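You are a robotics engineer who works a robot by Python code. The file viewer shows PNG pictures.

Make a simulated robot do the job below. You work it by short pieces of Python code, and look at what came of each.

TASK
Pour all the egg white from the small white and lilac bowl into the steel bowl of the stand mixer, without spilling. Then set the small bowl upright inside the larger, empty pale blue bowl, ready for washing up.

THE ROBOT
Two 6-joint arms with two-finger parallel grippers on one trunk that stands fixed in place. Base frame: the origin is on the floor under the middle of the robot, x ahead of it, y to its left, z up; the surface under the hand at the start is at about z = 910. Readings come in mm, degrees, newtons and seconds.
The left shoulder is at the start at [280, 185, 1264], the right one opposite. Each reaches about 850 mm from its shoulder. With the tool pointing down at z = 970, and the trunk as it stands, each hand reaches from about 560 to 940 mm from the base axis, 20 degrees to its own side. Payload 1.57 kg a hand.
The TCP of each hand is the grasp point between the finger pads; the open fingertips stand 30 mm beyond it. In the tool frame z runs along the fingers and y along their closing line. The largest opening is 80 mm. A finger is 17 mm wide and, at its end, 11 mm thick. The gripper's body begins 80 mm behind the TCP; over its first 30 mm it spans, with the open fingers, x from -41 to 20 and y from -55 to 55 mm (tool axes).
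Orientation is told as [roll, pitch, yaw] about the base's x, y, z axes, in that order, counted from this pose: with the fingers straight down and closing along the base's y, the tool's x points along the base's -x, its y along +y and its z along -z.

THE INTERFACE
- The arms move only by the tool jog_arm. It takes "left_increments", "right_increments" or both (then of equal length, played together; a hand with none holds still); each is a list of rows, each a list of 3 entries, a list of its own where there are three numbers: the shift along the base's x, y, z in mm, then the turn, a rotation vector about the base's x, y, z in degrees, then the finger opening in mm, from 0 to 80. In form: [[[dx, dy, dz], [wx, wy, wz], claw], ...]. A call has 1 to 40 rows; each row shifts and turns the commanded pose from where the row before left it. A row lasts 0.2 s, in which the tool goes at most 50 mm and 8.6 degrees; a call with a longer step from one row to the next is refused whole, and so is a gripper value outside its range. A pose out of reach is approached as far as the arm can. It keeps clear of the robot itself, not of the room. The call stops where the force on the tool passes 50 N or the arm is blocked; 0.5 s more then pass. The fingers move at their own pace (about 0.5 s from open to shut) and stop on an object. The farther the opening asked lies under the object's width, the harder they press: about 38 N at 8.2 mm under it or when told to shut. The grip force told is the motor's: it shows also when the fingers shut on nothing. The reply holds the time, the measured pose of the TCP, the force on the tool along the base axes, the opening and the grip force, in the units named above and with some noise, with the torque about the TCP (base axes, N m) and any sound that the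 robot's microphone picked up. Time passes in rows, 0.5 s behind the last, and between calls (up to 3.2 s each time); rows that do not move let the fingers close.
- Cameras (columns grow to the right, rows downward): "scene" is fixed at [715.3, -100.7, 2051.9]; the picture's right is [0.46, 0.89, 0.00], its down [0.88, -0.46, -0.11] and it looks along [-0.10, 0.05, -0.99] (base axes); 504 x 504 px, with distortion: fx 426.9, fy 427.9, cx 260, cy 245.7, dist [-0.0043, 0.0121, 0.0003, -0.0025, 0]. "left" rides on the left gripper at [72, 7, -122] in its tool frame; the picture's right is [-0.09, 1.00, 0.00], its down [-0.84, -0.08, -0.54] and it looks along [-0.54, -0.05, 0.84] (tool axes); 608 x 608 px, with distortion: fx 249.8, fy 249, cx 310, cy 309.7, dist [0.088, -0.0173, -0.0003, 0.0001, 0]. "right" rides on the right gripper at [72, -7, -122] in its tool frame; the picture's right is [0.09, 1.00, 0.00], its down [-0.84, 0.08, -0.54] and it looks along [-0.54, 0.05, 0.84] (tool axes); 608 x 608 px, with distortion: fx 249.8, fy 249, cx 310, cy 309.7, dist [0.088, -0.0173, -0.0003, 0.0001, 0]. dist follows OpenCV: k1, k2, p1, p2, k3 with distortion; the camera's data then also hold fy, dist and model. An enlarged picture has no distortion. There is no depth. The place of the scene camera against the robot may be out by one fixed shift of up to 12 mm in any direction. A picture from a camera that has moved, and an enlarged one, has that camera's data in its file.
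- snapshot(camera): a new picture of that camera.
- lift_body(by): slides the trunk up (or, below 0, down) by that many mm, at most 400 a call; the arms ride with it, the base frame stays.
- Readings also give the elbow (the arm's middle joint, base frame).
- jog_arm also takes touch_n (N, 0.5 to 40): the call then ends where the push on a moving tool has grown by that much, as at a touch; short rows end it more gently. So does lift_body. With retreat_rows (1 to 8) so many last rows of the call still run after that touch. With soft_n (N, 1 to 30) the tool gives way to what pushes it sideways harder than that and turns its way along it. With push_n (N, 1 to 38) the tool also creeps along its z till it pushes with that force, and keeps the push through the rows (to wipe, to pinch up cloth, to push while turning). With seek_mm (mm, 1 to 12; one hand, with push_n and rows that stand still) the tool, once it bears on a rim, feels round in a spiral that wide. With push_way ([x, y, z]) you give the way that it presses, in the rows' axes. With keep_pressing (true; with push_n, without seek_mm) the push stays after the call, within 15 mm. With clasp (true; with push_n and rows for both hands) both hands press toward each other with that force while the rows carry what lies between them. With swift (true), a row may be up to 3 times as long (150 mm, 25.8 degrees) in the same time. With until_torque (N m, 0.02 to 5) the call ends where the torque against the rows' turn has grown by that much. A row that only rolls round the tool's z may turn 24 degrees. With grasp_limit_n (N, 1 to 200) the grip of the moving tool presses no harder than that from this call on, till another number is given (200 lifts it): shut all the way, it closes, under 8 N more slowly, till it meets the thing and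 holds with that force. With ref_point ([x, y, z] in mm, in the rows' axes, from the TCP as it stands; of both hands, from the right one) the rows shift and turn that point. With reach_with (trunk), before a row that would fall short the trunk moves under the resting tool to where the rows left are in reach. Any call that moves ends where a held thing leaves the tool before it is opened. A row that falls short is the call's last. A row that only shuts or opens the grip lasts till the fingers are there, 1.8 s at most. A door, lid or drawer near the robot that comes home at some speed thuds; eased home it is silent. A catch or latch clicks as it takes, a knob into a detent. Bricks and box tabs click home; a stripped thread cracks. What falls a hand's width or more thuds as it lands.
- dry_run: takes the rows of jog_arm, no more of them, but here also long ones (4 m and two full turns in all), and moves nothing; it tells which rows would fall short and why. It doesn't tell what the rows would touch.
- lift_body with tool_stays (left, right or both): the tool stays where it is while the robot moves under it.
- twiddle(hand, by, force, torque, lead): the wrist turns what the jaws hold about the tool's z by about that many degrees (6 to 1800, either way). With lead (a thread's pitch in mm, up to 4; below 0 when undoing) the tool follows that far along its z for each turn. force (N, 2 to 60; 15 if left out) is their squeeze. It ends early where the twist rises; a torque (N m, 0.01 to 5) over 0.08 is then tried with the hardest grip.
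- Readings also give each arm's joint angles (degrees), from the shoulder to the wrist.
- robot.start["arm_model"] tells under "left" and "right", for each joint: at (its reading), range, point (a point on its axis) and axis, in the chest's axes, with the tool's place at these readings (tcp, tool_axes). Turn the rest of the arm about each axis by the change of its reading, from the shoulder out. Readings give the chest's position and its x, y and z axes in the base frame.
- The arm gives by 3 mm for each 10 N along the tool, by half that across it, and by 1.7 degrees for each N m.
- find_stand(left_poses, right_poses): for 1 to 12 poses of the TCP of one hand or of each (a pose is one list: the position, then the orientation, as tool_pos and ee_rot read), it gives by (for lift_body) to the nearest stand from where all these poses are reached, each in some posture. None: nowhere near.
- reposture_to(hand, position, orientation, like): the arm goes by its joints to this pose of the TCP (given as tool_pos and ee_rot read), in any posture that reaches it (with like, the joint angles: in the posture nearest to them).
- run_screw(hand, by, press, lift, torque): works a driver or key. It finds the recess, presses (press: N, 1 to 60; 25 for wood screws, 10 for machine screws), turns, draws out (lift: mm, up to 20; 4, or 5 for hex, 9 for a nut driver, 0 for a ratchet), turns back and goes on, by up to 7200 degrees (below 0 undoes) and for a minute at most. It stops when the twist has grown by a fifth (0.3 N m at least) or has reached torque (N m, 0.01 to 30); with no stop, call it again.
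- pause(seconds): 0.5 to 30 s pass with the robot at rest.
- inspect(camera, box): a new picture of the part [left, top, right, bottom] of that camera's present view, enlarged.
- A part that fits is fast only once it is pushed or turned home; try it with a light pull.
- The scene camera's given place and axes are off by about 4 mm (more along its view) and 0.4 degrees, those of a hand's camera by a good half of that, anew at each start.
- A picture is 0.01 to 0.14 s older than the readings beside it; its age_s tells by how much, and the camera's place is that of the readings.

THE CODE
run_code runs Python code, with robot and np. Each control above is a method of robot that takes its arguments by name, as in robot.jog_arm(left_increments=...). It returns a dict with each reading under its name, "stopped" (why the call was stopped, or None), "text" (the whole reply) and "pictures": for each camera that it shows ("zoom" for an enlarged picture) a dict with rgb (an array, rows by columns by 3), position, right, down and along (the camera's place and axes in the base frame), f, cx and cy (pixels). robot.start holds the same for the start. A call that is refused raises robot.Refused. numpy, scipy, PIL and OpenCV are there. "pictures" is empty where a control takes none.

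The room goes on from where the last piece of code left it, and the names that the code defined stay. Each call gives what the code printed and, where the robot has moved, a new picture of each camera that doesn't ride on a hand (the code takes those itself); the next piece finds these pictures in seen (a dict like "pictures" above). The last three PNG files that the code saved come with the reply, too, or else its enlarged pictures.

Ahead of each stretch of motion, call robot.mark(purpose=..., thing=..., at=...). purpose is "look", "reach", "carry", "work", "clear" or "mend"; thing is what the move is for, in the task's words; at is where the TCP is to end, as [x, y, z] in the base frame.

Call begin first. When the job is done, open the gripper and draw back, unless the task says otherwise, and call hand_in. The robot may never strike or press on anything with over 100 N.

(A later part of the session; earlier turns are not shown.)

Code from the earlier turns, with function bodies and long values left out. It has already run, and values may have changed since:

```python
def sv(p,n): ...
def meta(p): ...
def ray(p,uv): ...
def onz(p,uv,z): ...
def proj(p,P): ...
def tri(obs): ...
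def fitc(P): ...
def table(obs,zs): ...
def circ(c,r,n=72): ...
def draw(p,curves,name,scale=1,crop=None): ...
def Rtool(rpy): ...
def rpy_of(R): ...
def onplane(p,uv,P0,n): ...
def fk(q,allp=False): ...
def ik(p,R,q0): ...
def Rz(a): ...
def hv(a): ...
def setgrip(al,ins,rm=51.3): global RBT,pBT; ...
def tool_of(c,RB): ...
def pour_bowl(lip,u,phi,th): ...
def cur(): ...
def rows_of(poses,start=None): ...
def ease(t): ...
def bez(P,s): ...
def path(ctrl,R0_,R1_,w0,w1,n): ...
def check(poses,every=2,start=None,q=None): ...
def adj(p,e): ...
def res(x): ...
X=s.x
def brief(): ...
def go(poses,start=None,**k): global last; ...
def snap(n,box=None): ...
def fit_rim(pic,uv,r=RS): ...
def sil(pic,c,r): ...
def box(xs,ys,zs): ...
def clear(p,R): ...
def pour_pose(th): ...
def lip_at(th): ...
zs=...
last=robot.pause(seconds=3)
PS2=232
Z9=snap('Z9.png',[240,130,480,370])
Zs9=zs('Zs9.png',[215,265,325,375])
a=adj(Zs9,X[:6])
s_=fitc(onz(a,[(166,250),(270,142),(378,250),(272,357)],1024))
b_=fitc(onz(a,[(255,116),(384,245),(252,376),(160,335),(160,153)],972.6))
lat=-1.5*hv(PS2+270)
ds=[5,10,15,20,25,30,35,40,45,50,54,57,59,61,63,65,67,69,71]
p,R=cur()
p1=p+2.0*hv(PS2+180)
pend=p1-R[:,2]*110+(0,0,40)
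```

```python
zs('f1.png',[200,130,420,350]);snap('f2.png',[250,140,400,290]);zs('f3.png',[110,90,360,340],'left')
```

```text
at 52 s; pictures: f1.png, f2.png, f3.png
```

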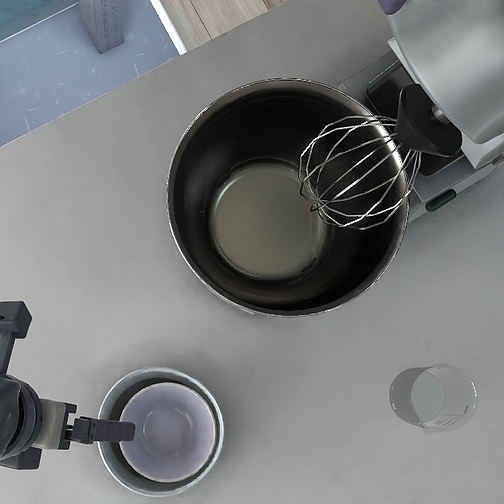

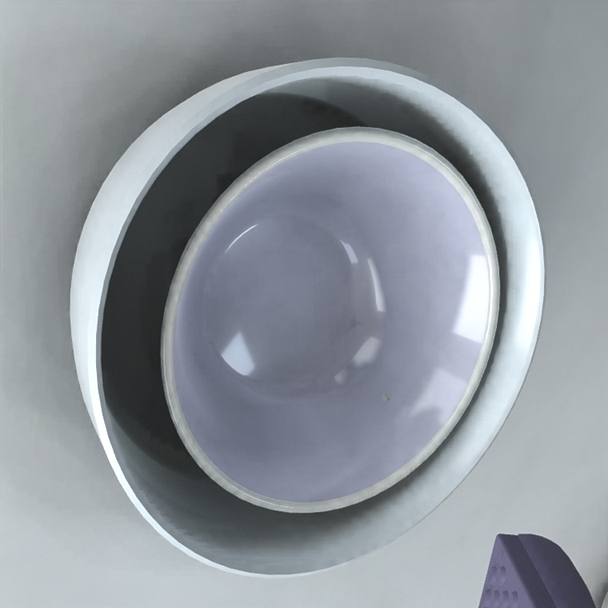

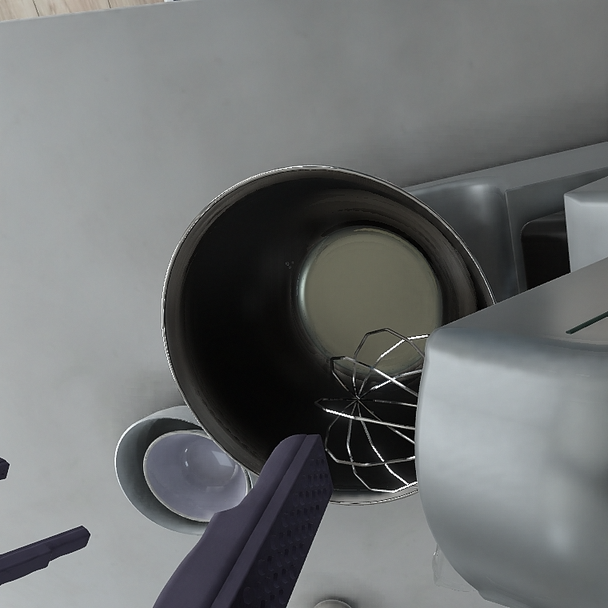

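Request:
hand_in()

```text
Handed in.
```

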